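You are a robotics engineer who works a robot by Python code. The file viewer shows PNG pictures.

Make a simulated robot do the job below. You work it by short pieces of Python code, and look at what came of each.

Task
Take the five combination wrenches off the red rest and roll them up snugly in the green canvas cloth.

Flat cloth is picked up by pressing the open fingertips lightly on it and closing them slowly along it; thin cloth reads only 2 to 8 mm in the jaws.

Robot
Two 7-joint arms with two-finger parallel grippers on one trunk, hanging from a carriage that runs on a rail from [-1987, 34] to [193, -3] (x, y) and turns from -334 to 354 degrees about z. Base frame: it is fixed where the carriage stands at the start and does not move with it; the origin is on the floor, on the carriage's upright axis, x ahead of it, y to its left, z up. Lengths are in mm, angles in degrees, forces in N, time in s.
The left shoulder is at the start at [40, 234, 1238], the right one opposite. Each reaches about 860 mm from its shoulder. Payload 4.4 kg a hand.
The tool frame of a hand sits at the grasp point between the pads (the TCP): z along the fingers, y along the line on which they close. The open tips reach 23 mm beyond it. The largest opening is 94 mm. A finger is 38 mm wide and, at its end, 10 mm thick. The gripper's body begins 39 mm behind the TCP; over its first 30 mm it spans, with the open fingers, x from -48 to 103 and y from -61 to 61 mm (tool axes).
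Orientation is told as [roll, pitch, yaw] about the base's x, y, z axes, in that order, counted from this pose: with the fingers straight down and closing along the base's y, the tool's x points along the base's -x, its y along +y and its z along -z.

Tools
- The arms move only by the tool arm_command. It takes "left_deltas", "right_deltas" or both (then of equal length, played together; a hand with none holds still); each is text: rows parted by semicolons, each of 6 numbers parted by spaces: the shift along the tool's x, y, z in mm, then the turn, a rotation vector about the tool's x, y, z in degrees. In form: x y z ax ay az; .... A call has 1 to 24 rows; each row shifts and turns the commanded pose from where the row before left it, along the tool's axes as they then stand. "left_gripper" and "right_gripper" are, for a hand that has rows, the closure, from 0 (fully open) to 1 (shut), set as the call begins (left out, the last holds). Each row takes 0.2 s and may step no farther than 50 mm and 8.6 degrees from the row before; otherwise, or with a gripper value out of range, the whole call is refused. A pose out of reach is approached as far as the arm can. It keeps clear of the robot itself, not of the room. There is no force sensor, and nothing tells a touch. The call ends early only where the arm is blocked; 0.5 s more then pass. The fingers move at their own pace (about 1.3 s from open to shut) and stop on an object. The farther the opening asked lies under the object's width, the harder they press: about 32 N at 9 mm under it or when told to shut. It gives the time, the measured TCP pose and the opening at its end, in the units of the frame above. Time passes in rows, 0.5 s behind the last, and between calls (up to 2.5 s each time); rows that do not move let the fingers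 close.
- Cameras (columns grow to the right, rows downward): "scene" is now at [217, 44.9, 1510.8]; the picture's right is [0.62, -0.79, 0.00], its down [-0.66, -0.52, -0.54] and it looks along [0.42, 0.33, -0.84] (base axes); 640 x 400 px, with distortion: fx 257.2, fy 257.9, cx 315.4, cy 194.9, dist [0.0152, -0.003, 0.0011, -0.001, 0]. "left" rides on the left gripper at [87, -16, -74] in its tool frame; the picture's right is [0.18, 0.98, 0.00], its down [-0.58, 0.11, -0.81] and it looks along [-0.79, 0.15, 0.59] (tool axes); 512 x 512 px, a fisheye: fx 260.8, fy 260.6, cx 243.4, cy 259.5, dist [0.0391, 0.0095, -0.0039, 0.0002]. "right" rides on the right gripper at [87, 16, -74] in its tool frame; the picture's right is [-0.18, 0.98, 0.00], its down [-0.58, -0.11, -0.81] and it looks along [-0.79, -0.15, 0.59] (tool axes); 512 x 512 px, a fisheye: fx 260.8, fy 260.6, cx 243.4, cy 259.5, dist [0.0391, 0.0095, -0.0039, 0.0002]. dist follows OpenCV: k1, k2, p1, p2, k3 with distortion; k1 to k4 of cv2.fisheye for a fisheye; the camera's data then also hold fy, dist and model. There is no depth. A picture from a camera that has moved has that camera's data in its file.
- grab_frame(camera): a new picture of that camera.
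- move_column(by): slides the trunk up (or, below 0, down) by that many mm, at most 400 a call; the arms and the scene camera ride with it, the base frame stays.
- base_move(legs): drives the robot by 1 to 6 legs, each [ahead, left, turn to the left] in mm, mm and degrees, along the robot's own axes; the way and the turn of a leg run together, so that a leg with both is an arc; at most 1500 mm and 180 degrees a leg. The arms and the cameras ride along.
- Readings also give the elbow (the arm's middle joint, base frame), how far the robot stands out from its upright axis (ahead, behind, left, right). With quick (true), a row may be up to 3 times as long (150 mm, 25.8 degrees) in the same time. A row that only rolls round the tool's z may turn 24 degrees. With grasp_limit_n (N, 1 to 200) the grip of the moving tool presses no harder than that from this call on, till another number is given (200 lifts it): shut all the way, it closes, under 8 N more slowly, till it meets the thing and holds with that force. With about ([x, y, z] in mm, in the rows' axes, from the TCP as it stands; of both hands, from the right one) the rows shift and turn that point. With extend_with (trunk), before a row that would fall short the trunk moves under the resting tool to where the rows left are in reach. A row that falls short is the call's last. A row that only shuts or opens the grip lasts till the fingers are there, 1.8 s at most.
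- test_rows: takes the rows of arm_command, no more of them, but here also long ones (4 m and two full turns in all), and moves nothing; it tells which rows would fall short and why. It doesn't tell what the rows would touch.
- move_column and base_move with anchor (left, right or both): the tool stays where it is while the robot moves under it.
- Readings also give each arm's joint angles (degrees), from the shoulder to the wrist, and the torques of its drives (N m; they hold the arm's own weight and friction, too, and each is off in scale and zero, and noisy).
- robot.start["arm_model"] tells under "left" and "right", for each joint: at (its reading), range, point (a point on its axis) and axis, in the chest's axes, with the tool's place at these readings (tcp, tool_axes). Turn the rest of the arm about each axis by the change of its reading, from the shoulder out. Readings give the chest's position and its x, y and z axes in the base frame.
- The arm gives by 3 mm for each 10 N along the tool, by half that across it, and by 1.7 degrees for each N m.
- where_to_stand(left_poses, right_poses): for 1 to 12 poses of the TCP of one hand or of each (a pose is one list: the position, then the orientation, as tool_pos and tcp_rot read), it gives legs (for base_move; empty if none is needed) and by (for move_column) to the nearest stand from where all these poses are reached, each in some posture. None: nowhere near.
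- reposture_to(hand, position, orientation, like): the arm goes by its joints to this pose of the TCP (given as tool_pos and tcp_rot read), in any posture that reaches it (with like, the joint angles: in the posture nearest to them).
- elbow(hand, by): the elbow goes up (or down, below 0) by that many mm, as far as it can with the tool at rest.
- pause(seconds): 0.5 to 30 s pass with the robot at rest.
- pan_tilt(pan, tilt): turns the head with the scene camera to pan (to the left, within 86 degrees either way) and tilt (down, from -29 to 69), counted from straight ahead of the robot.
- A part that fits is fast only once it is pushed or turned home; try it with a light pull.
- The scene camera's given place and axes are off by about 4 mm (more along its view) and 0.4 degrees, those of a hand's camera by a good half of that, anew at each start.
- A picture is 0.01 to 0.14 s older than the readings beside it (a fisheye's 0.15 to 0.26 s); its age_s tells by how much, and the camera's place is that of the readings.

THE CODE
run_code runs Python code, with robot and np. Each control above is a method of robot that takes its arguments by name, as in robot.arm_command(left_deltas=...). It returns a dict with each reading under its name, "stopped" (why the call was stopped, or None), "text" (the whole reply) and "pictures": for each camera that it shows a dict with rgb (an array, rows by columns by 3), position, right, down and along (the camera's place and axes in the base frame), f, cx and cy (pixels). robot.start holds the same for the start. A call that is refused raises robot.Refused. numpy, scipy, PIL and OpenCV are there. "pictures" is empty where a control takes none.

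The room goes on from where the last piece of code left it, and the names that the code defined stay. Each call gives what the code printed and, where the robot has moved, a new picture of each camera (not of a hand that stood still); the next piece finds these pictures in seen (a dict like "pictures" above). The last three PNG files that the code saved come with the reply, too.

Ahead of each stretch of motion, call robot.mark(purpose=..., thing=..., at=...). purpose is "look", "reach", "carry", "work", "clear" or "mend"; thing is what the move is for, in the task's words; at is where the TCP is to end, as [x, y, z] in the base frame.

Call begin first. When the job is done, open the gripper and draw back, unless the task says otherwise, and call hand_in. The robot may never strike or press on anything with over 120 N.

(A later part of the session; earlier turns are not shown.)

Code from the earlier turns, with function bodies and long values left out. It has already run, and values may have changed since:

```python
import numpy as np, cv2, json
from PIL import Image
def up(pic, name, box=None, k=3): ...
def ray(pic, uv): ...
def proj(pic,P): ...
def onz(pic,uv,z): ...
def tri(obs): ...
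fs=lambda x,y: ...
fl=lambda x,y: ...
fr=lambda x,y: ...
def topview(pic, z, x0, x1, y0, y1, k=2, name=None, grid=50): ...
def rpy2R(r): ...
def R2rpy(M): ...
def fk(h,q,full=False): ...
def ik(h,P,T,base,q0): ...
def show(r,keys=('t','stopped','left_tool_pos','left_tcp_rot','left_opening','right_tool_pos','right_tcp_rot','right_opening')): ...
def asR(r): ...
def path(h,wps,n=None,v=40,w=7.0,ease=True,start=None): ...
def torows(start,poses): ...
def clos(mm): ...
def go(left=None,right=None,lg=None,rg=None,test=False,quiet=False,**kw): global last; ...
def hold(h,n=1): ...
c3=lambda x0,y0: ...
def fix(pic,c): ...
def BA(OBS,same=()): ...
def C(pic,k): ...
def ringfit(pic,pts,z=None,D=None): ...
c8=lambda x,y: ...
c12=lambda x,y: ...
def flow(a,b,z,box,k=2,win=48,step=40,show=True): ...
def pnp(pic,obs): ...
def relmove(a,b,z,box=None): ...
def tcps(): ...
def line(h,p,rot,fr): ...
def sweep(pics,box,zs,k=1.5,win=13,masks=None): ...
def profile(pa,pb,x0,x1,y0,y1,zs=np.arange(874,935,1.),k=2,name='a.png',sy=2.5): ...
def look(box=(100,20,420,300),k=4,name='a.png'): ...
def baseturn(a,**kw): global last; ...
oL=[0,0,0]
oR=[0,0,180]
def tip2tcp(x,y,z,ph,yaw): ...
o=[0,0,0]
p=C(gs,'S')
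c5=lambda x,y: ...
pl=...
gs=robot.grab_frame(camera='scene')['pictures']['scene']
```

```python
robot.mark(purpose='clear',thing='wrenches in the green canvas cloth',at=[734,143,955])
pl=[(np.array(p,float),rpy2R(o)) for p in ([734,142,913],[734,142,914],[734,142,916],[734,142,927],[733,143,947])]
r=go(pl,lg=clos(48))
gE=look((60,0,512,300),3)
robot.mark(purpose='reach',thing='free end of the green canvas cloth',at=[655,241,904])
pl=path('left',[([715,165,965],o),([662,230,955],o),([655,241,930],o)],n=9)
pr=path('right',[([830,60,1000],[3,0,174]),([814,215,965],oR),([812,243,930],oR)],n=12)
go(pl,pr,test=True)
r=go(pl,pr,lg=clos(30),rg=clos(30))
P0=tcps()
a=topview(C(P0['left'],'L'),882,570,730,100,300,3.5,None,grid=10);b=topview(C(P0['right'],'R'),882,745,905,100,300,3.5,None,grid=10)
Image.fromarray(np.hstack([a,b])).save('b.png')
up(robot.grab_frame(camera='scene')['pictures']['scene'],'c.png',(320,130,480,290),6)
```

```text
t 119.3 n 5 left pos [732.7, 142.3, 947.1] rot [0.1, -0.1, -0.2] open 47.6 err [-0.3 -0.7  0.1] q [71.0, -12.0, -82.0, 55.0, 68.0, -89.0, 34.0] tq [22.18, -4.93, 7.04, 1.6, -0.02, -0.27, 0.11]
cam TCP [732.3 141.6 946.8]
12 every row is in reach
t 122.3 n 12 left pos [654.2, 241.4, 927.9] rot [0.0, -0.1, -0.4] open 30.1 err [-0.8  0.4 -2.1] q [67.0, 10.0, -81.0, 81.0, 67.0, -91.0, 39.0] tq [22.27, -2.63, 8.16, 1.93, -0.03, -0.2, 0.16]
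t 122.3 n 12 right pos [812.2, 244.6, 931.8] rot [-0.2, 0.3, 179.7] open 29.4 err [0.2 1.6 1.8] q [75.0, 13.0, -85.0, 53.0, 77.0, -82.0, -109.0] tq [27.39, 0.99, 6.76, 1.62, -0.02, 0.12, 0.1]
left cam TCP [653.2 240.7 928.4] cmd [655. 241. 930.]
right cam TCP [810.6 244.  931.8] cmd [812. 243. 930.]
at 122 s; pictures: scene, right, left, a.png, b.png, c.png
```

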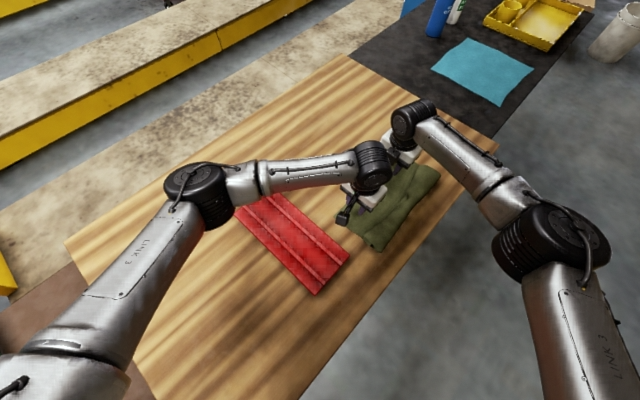

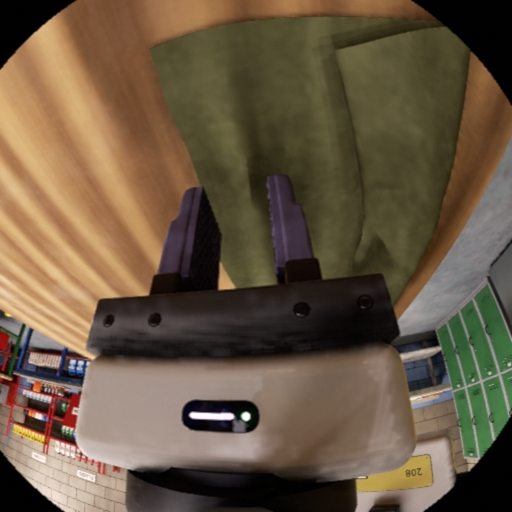

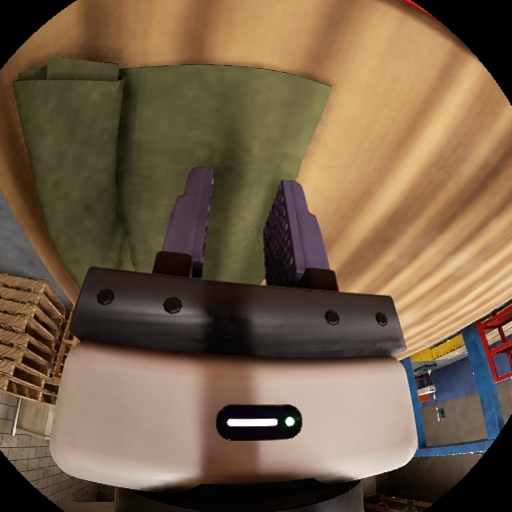

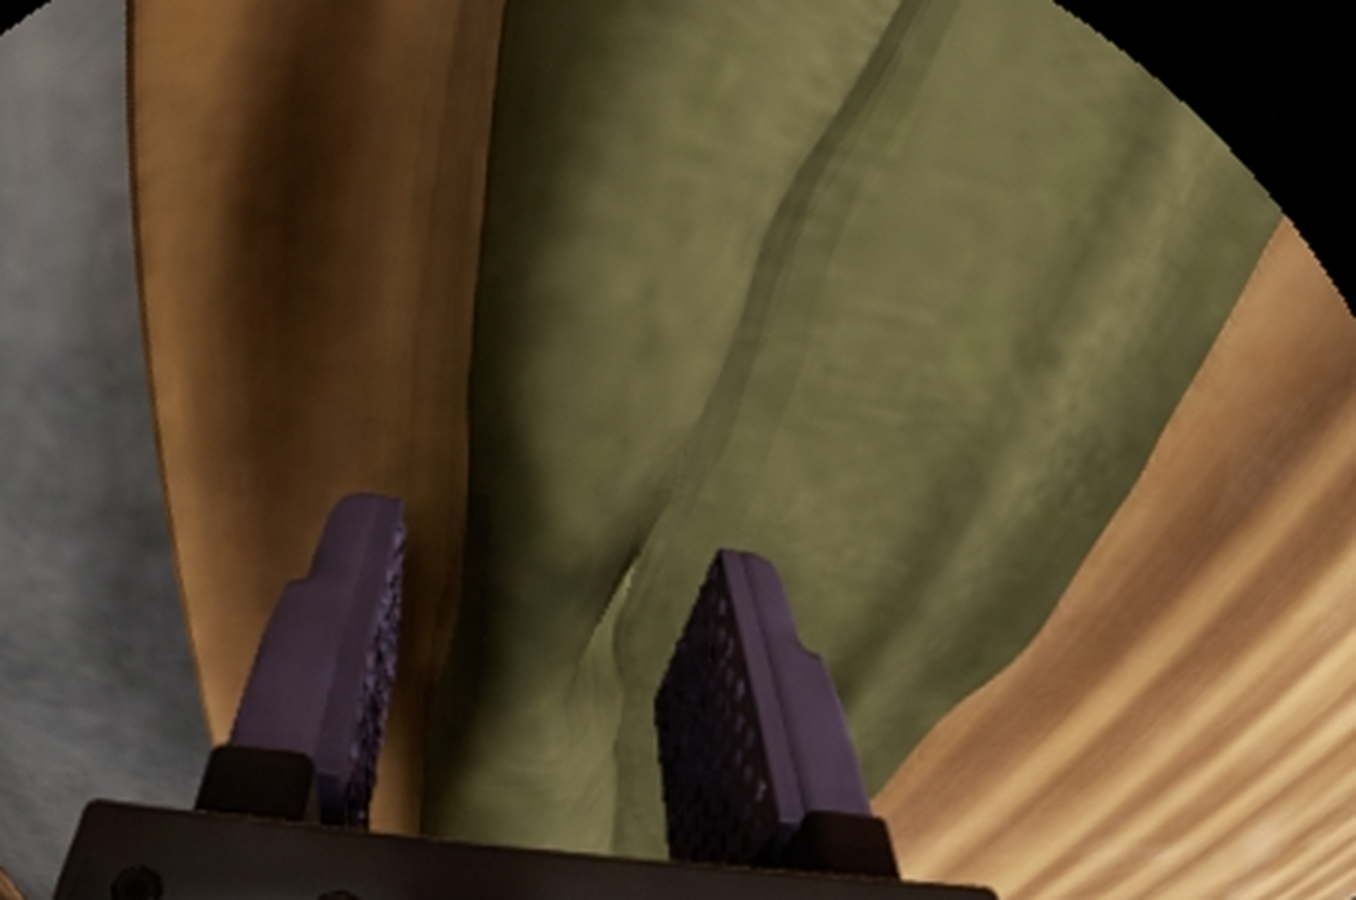

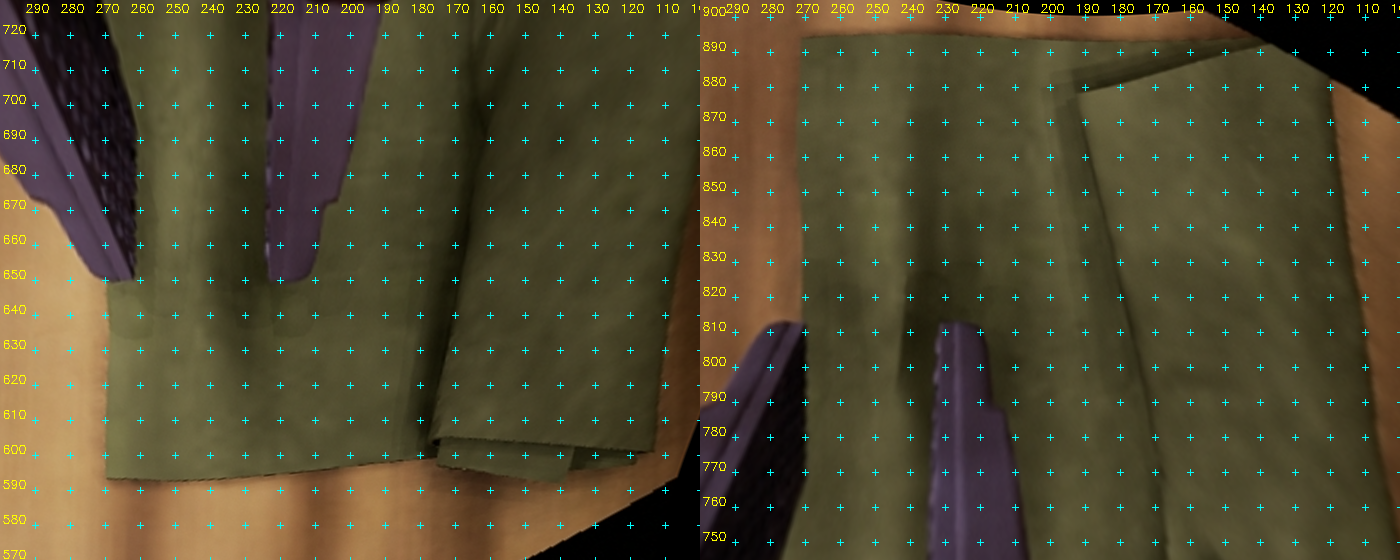

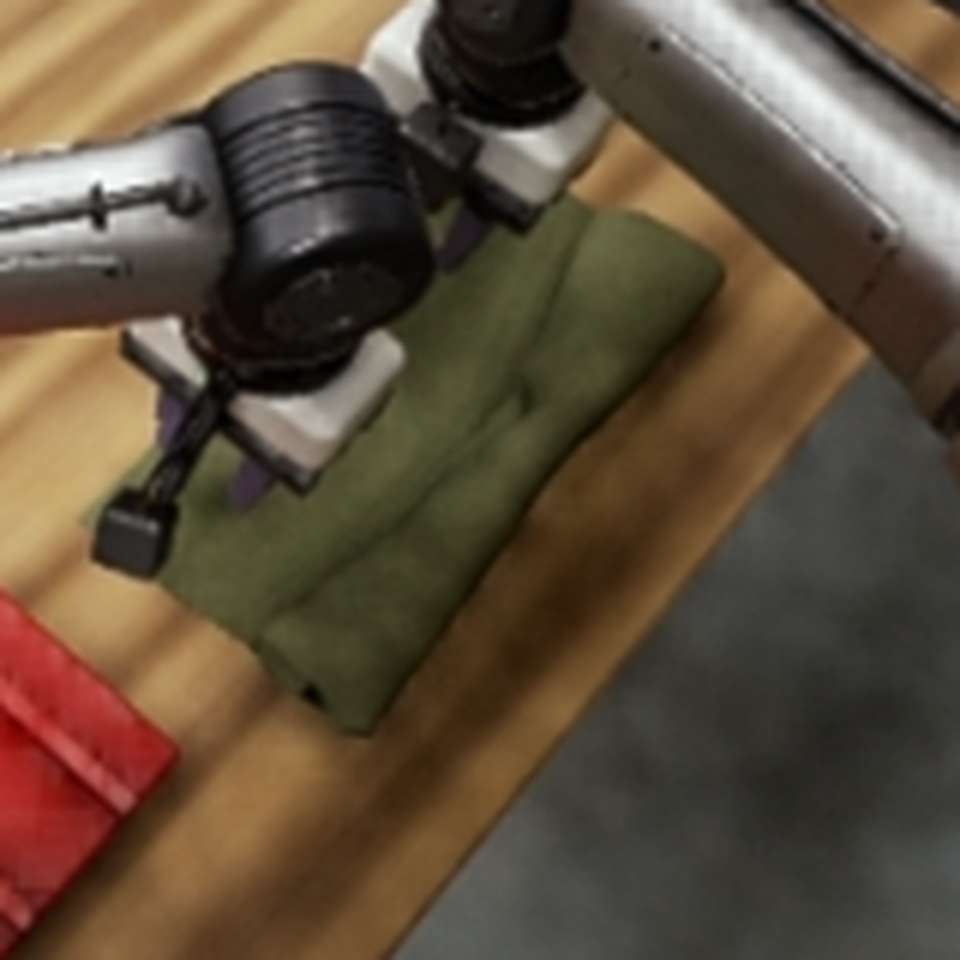

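```python
r=go(line('left',[655,245,902],oL,(.4,.75,.93,1)),line('right',[812,242.5,902],oR,(.4,.75,.93,1)))
robot.mark(purpose='work',thing='free end of the green canvas cloth',at=[655,245,904])
r=go(hold('left'),hold('right'),lg=1.0,rg=1.0,grasp_limit_n=7.5)
P2=tcps()
a=topview(C(P2['left'],'L'),882,570,730,100,300,3.5,None,grid=10);b=topview(C(P2['right'],'R'),882,745,905,100,300,3.5,None,grid=10)
Image.fromarray(np.hstack([a,b])).save('b.png')
topview(C(robot.grab_frame(camera='scene')['pictures']['scene'],'S'),893,560,920,60,320,3,'c.png',grid=20);
```

```text
t 123.4 n 4 left pos [656.1, 243.2, 904.6] rot [0.2, 0.0, -0.2] open 30.1 err [ 1.1 -1.8  2.6] q [66.0, 9.0, -82.0, 78.0, 66.0, -88.0, 37.0] tq [18.36, -2.21, 5.42, 0.52, -0.31, 0.21, 0.25]
t 123.4 n 4 right pos [812.8, 243.6, 903.8] rot [-0.3, 0.3, 179.7] open 29.4 err [0.8 1.1 1.8] q [73.0, 12.0, -87.0, 50.0, 78.0, -79.0, -110.0] tq [25.88, 0.34, 6.99, 1.05, 0.03, 0.34, 0.1]
t 125.5 n 1 left pos [657.8, 243.0, 905.1] rot [0.3, 0.0, -0.3] open 2.8 err [ 2.8 -2.   3.1] q [66.0, 9.0, -82.0, 78.0, 66.0, -89.0, 37.0] tq [17.74, -1.9, 5.44, 1.01, -0.06, -0.11, 0.12]
t 125.5 n 1 right pos [813.4, 244.2, 906.2] rot [-0.2, 0.3, 179.7] open 1.9 err [1.4 1.7 4.2] q [73.0, 12.0, -87.0, 50.0, 78.0, -79.0, -110.0] tq [25.3, 0.57, 6.3, 1.42, -0.07, 0.3, 0.14]
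left cam TCP [657.7 242.3 905. ] cmd [655. 245. 902.]
right cam TCP [813.5 242.9 905.5] cmd [812.  242.5 902. ]
at 126 s; pictures: scene, right, left, b.png, c.png
```

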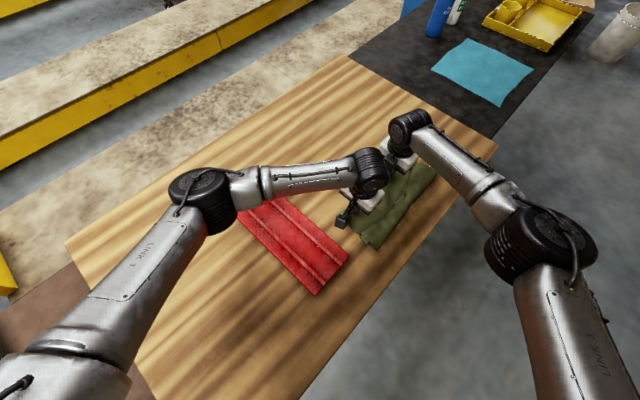

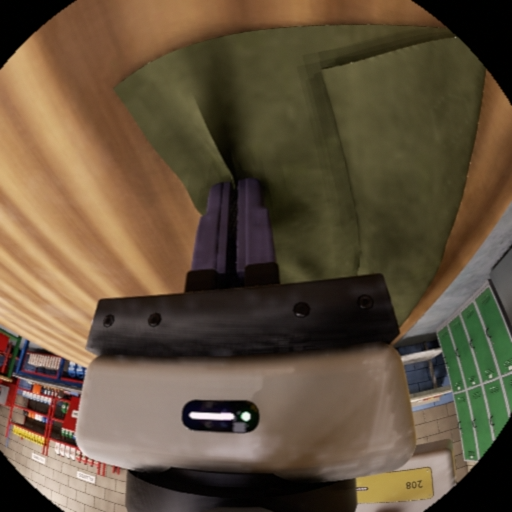

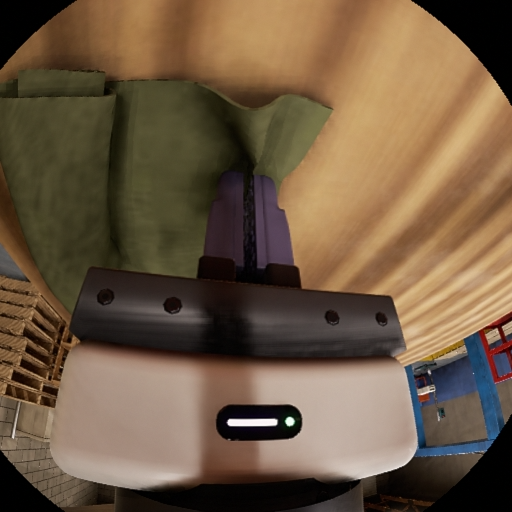

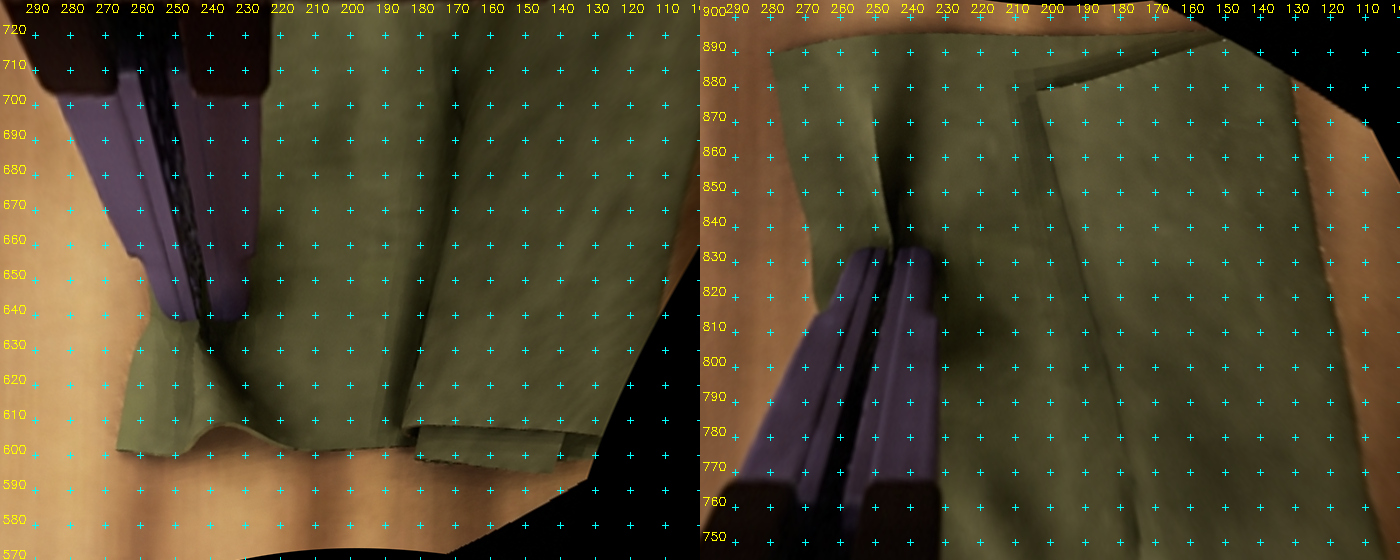

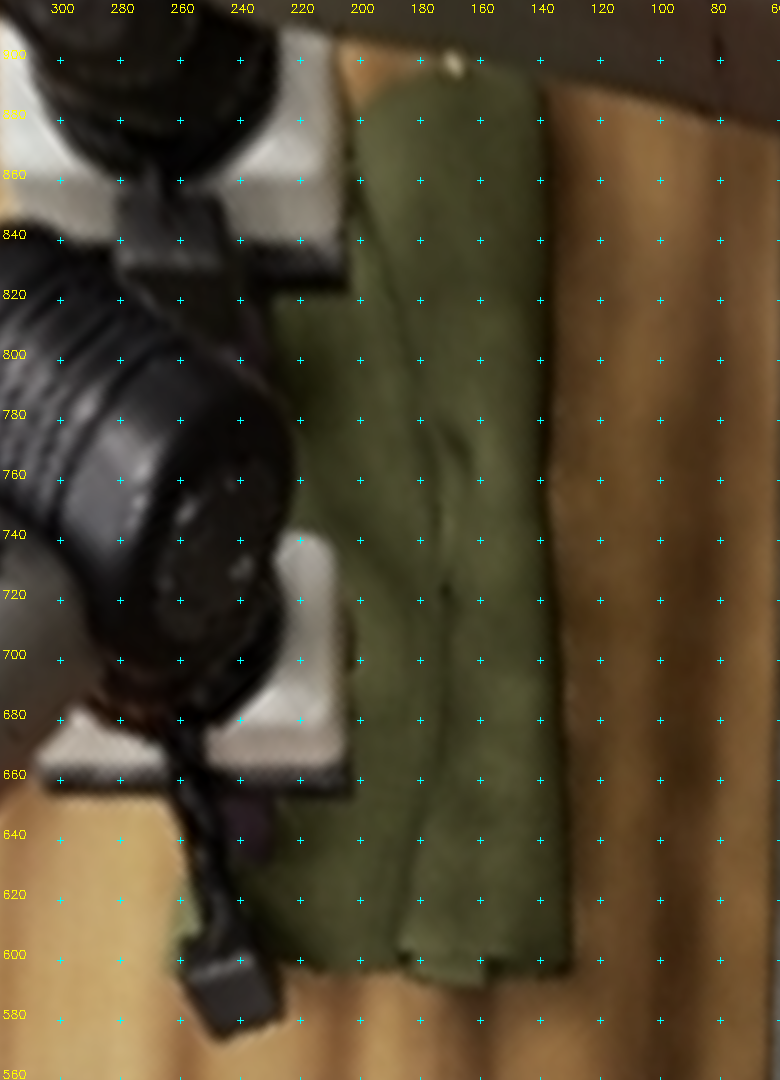

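```python
W=[(242,893),(237,905),(221,927),(197,942),(168,943),(143,934),(129,922)]
pl=hold('left')+path('left',[tip2tcp(656,y+1,z,0,0) for y,z in W],n=12)
pr=hold('right')+path('right',[tip2tcp(813,y,z,0,180) for y,z in W],n=12)
go(pl,pr,test=True)
robot.mark(purpose='work',thing='free end of the green canvas cloth',at=[656,124,937])
r=go(pl,pr,lg=1.0,rg=1.0,grasp_limit_n=22)
P3=tcps()
up(P3['left'],'a.png',(100,20,420,300),4); up(P3['right'],'b.png',(80,0,400,300),4)
a=topview(C(P3['left'],'L'),893,570,910,90,220,3,None,grid=20);b=topview(C(P3['right'],'R'),893,570,910,90,220,3,None,grid=20);c=topview(C(robot.grab_frame(camera='scene')['pictures']['scene'],'S'),893,570,910,90,220,3,None,grid=20)
Image.fromarray(np.hstack([a,b,c])).save('c.png')
```

```text
13 every row is in reach
t 128.7 n 13 left pos [656.2, 130.9, 942.8] rot [0.0, 0.2, -0.3] open 2.3 err [ 0.2  0.9 -2.2] q [67.0, -2.0, -83.0, 79.0, 66.0, -94.0, 48.0] tq [20.39, -4.12, 7.84, 2.31, -0.05, -0.36, 0.18]
t 128.7 n 13 right pos [813.1, 130.3, 945.0] rot [-0.2, 0.3, 179.7] open 2.4 err [0.1 1.3 0. ] q [75.0, 33.0, -86.0, 78.0, 78.0, -83.0, -104.0] tq [24.31, 2.63, 9.73, 1.33, -0.09, 0.11, 0.11]
left cam TCP [655.8 130.6 942.5] cmd [656. 130. 945.]
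right cam TCP [811.9 127.5 945.7] cmd [813. 129. 945.]
at 129 s; pictures: scene, right, left, a.png, b.png, c.png
```

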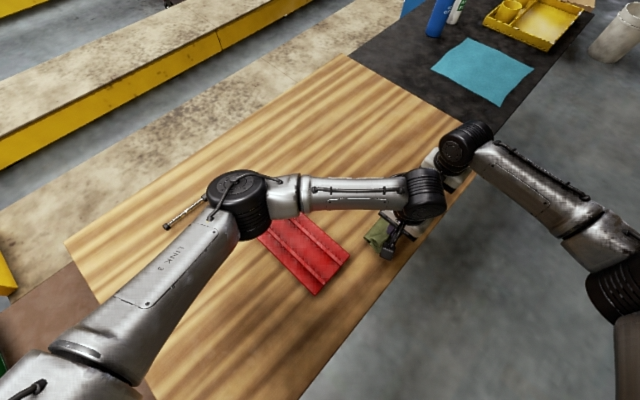

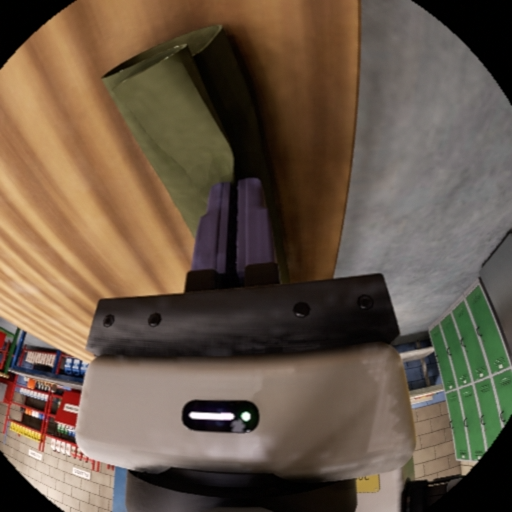

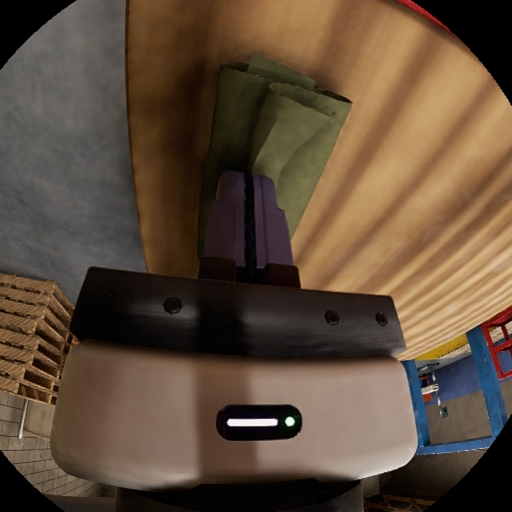

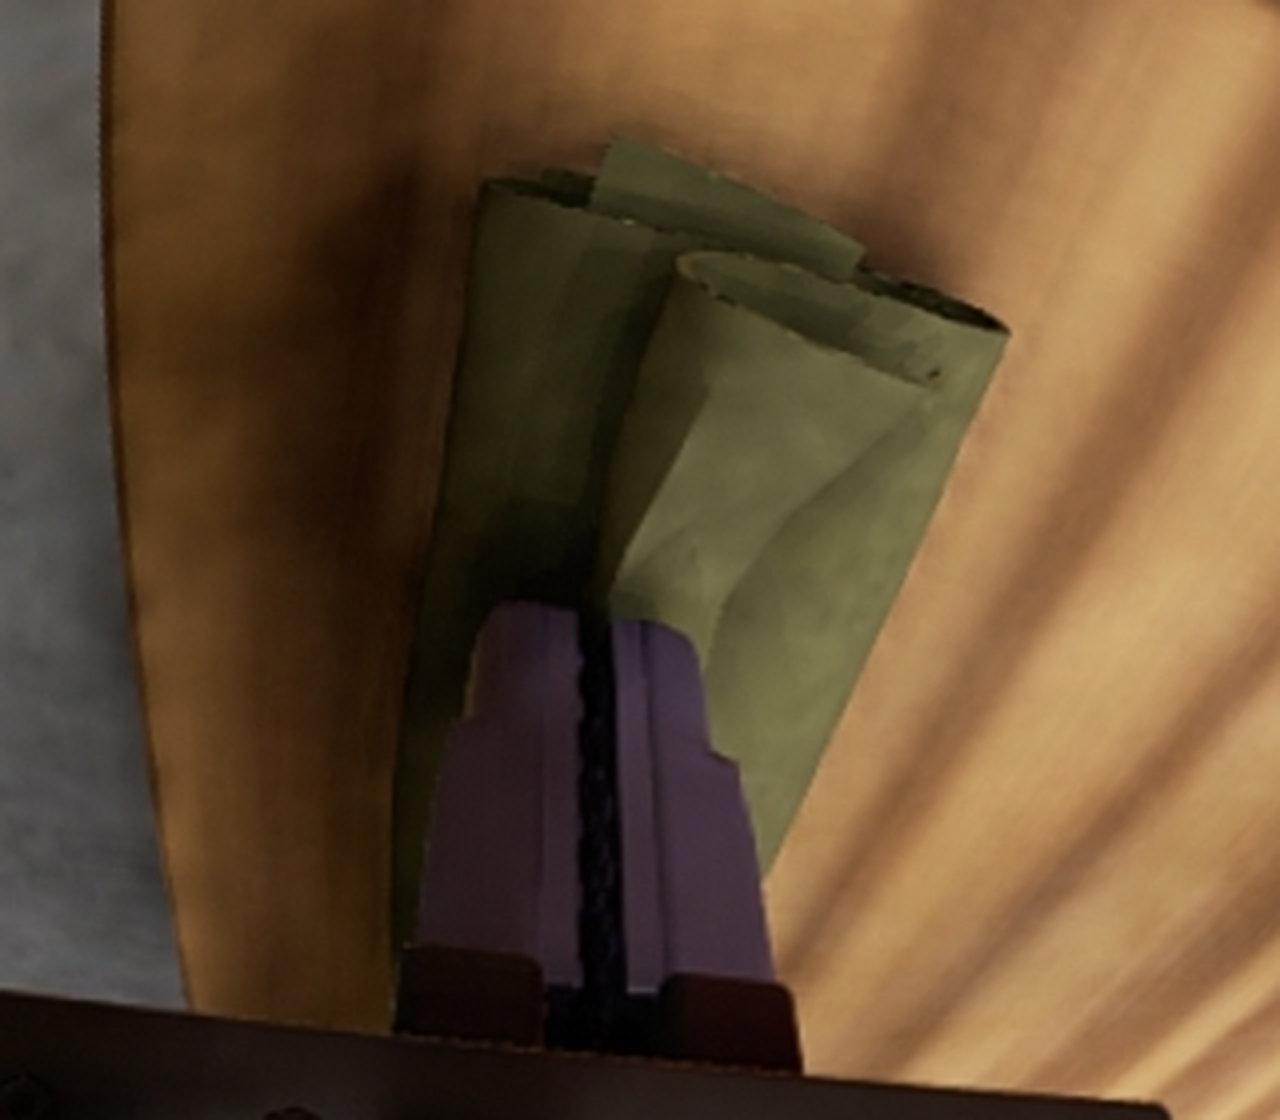

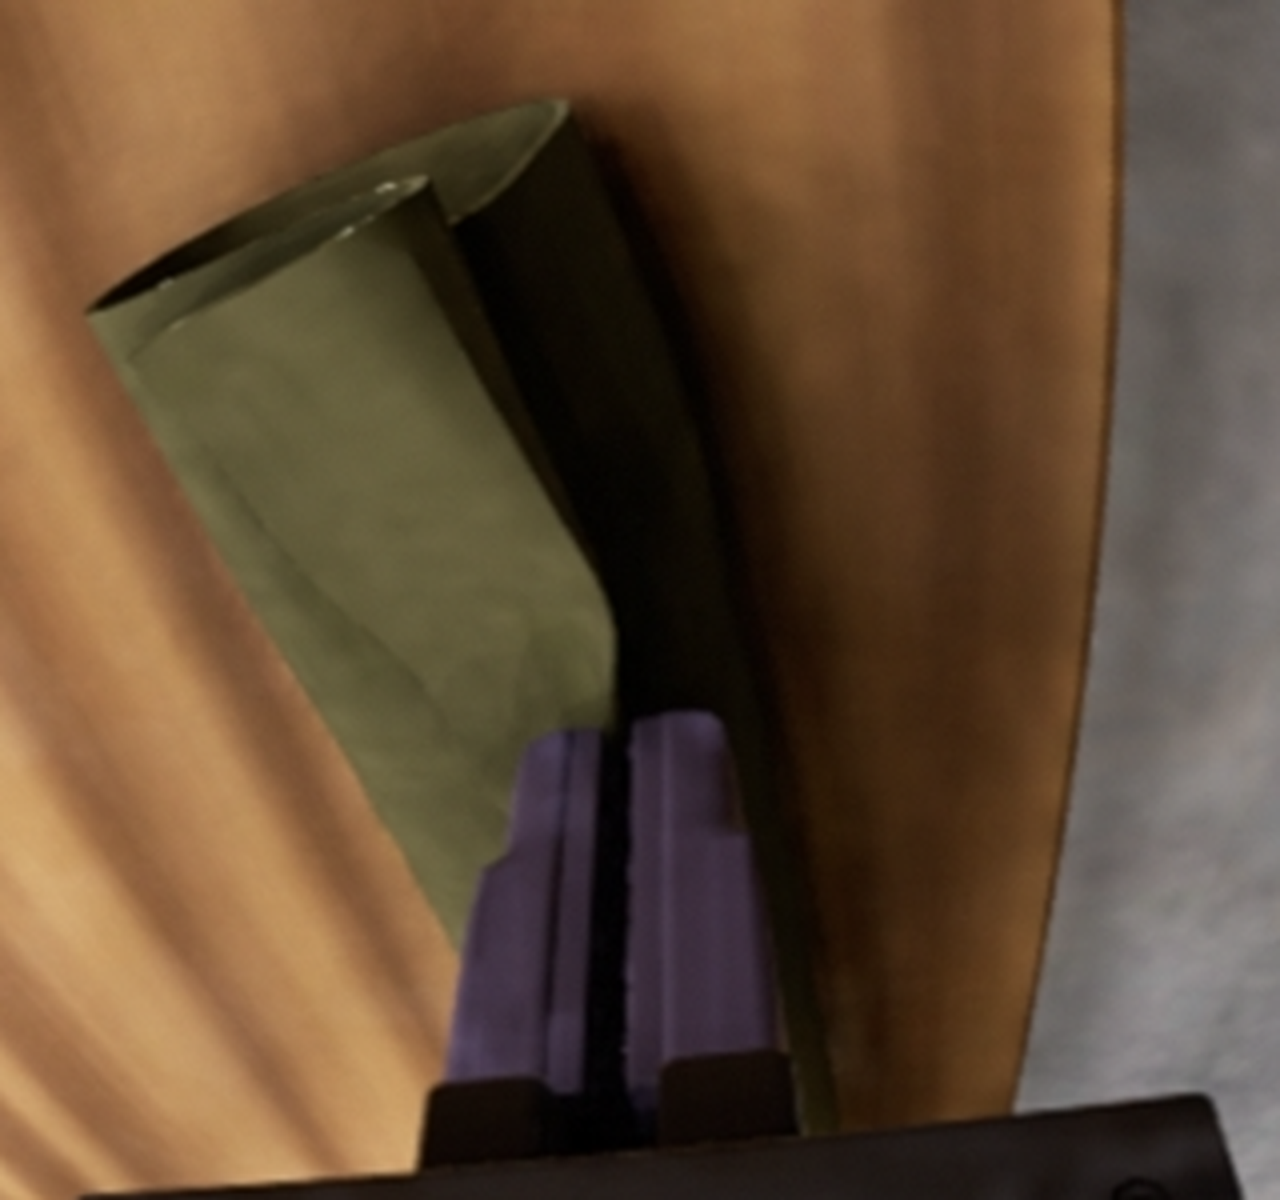

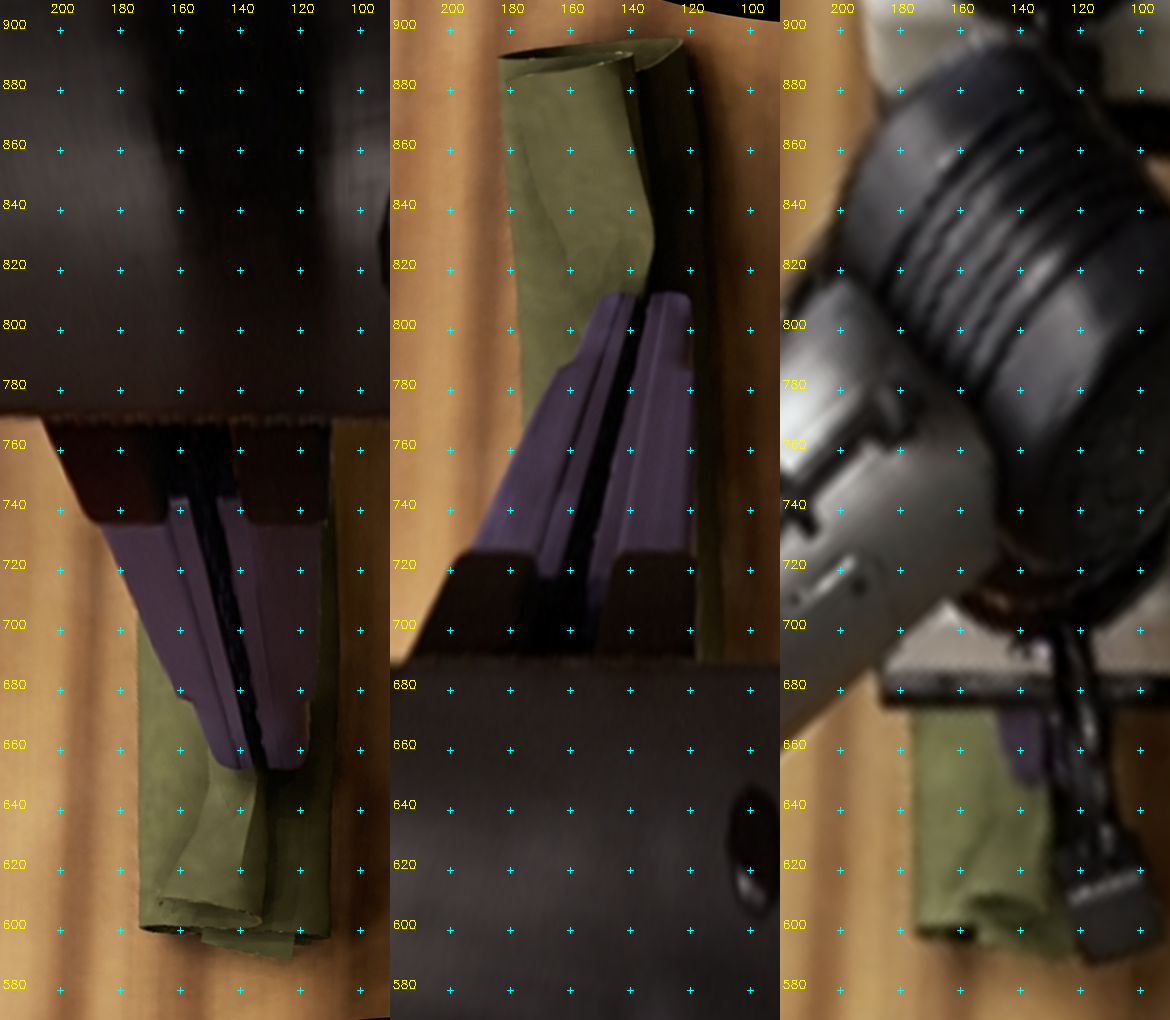

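```python
pl=path('left',[tip2tcp(656,119,913,0,0)],n=3)
pr=path('right',[tip2tcp(813,120,913,0,180)],n=3)
r=go(pl,pr)
P4=tcps()
up(P4['left'],'a.png',(100,20,420,300),4); up(P4['right'],'b.png',(80,0,400,300),4)
a=topview(C(P4['left'],'L'),893,570,910,90,220,3,None,grid=20);b=topview(C(P4['right'],'R'),893,570,910,90,220,3,None,grid=20);c=topview(C(robot.grab_frame(camera='scene')['pictures']['scene'],'S'),893,570,910,90,220,3,None,grid=20)
Image.fromarray(np.hstack([a,b,c])).save('c.png')
```

```text
t 129.6 n 3 left pos [657.1, 118.8, 933.9] rot [0.0, 0.2, -0.3] open 2.3 err [ 1.1 -0.2 -2.1] q [66.0, -4.0, -83.0, 78.0, 66.0, -93.0, 49.0] tq [20.21, -4.68, 7.76, 2.11, -0.07, -0.22, 0.22]
t 129.6 n 3 right pos [812.4, 123.4, 938.1] rot [-0.3, 0.3, 179.7] open 2.4 err [-0.6  3.4  2.1] q [74.0, 34.0, -86.0, 79.0, 78.0, -82.0, -104.0] tq [23.31, 2.41, 9.11, 1.25, 0.03, 0.22, 0.1]
left cam TCP [655.5 117.9 935.4] cmd [656. 119. 936.]
right cam TCP [811.8 122.8 936.1] cmd [813. 120. 936.]
at 130 s; pictures: scene, right, left, a.png, b.png, c.png
```

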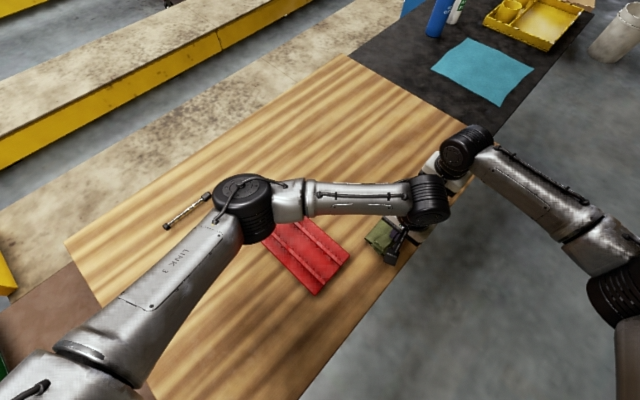

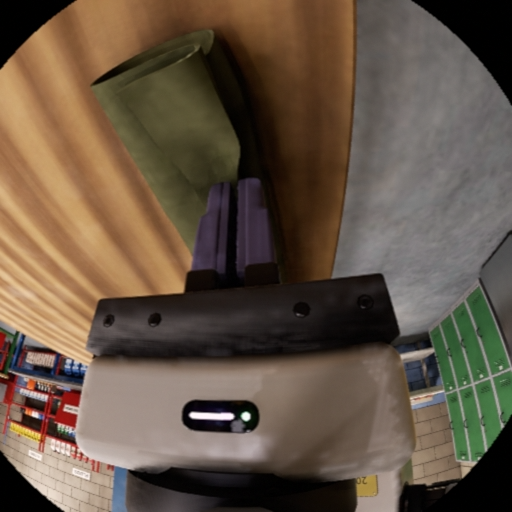

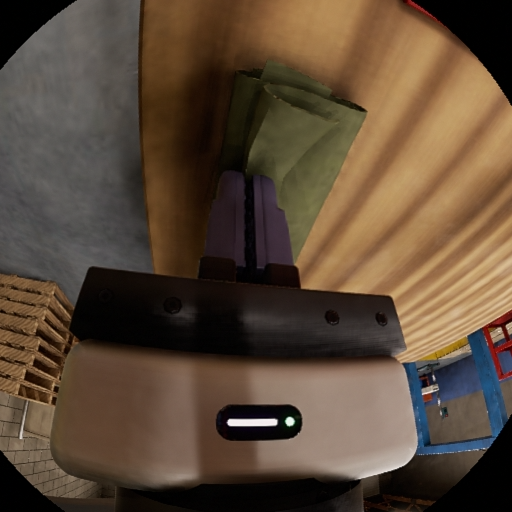

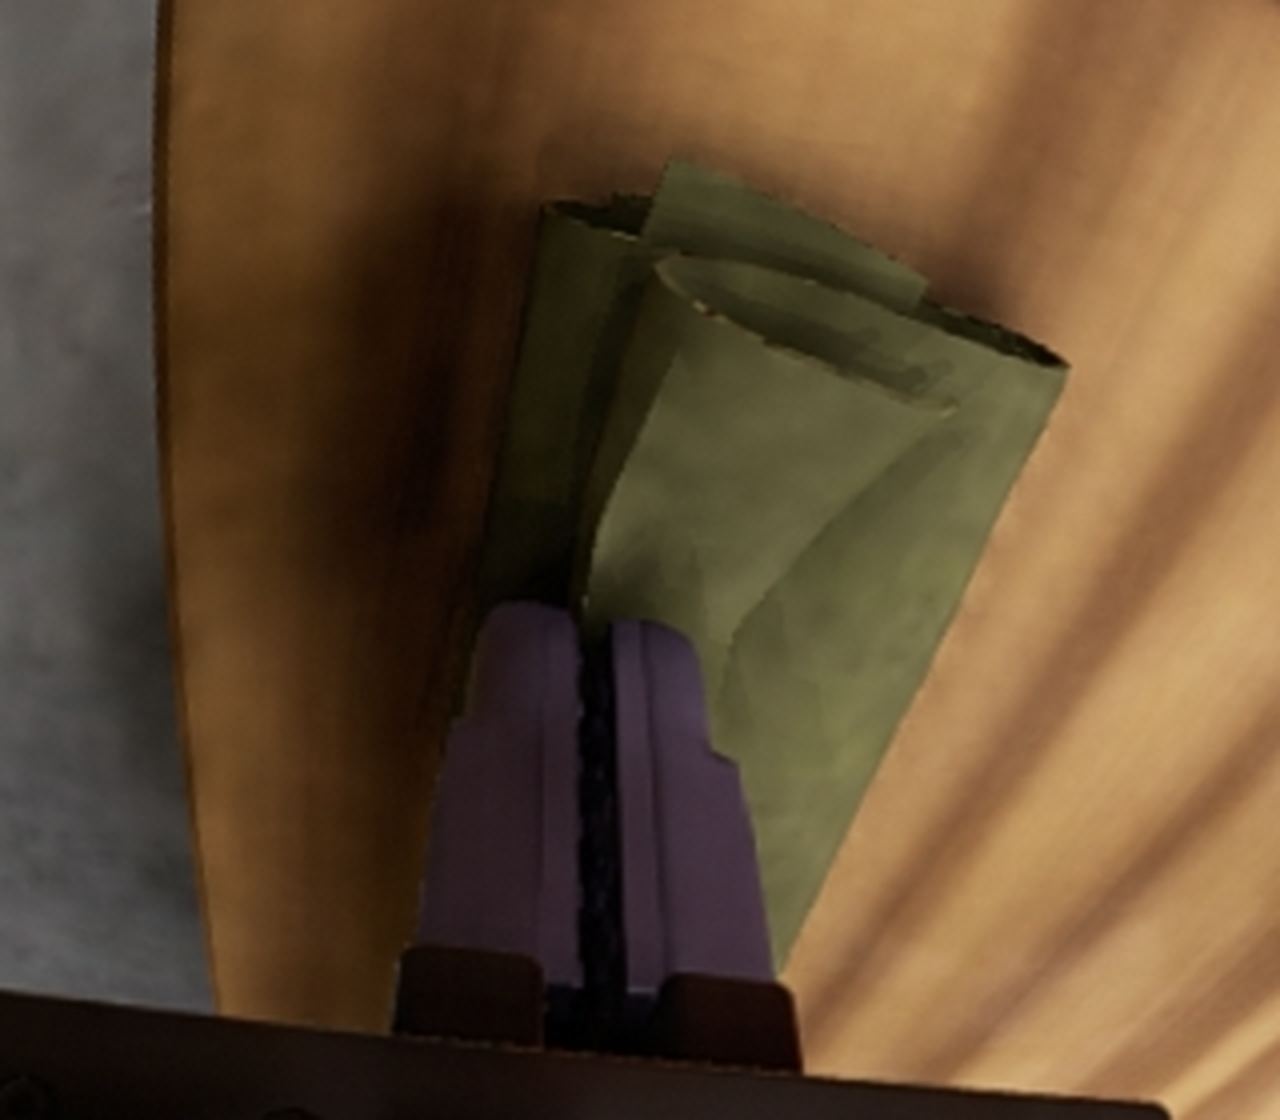

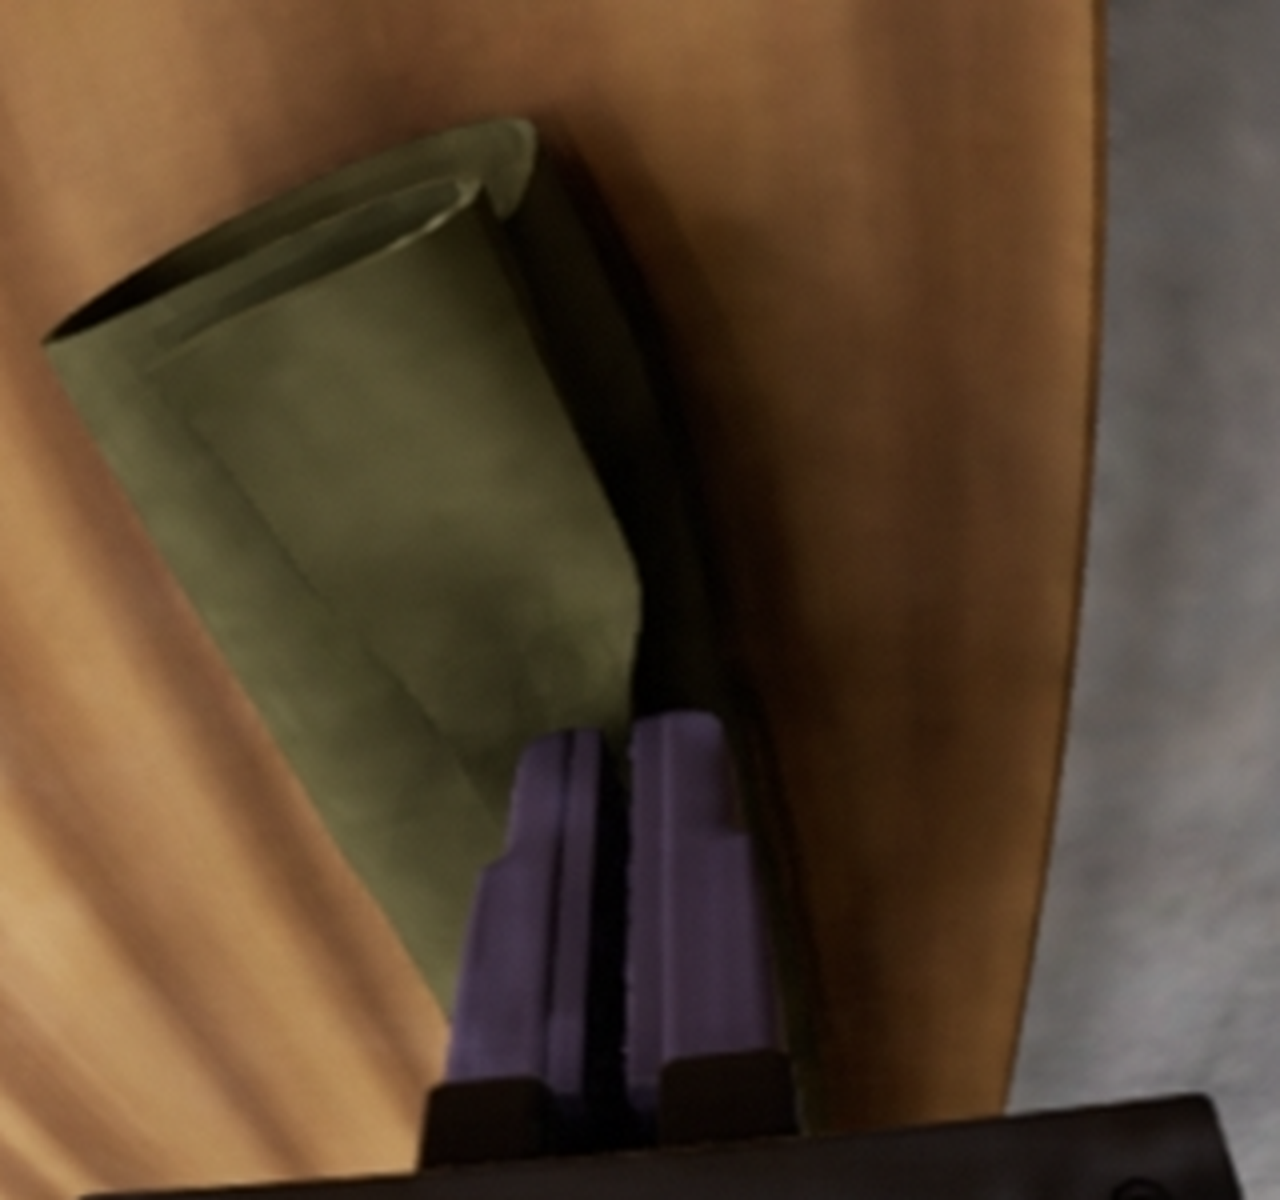

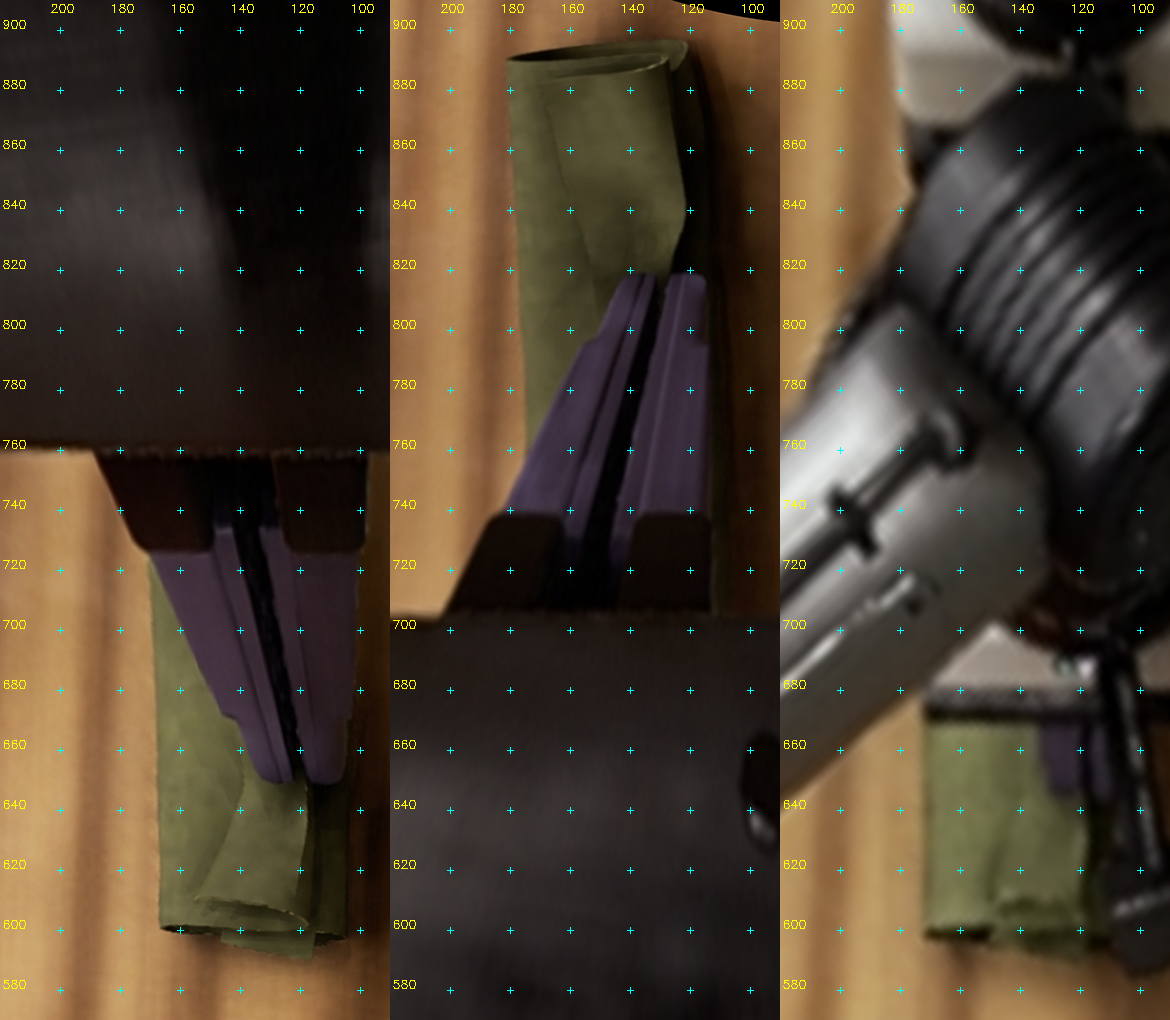

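```python
robot.mark(purpose='clear',thing='free end of the green canvas cloth',at=[660,112,985])
W=[(118,914),(116,916),(114,918),(110,925),(108,942),(112,960)]
pl=[tip2tcp(656,y,z,0,0) for y,z in W]; pr=[tip2tcp(813+(z-914)*.3,y+1,z,0,180) for y,z in W]
r=go(pl,pr,lg=clos(24),rg=clos(24))
P5=tcps()
up(P5['left'],'a.png',(160,10,420,300),4); up(P5['right'],'b.png',(80,0,340,300),4)
a=topview(C(P5['left'],'L'),893,570,910,70,200,3,None,grid=20);b=topview(C(P5['right'],'R'),893,570,910,70,200,3,None,grid=20);c=topview(C(robot.grab_frame(camera='scene')['pictures']['scene'],'S'),893,570,910,70,200,3,None,grid=20)
Image.fromarray(np.hstack([a,b,c])).save('c.png')
```

```text
t 131.3 n 6 left pos [654.0, 111.2, 980.1] rot [0.0, 0.2, -0.3] open 24.3 err [-2.  -0.8 -2.9] q [69.0, -4.0, -80.0, 81.0, 68.0, -97.0, 51.0] tq [20.76, -4.69, 8.11, 1.72, -0.04, -0.21, 0.08]
t 131.3 n 6 right pos [826.1, 116.8, 985.0] rot [-0.3, 0.3, 179.7] open 24.6 err [-0.7  3.8  2. ] q [77.0, 35.0, -84.0, 79.0, 80.0, -86.0, -106.0] tq [23.87, 2.45, 9.2, 0.43, -0.06, 0.12, 0.1]
left cam TCP [654.9 109.6 979.9] cmd [656. 112. 983.]
right cam TCP [827.2 115.1 985. ] cmd [826.8 113.  983. ]
at 131 s; pictures: scene, right, left, a.png, b.png, c.png
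```

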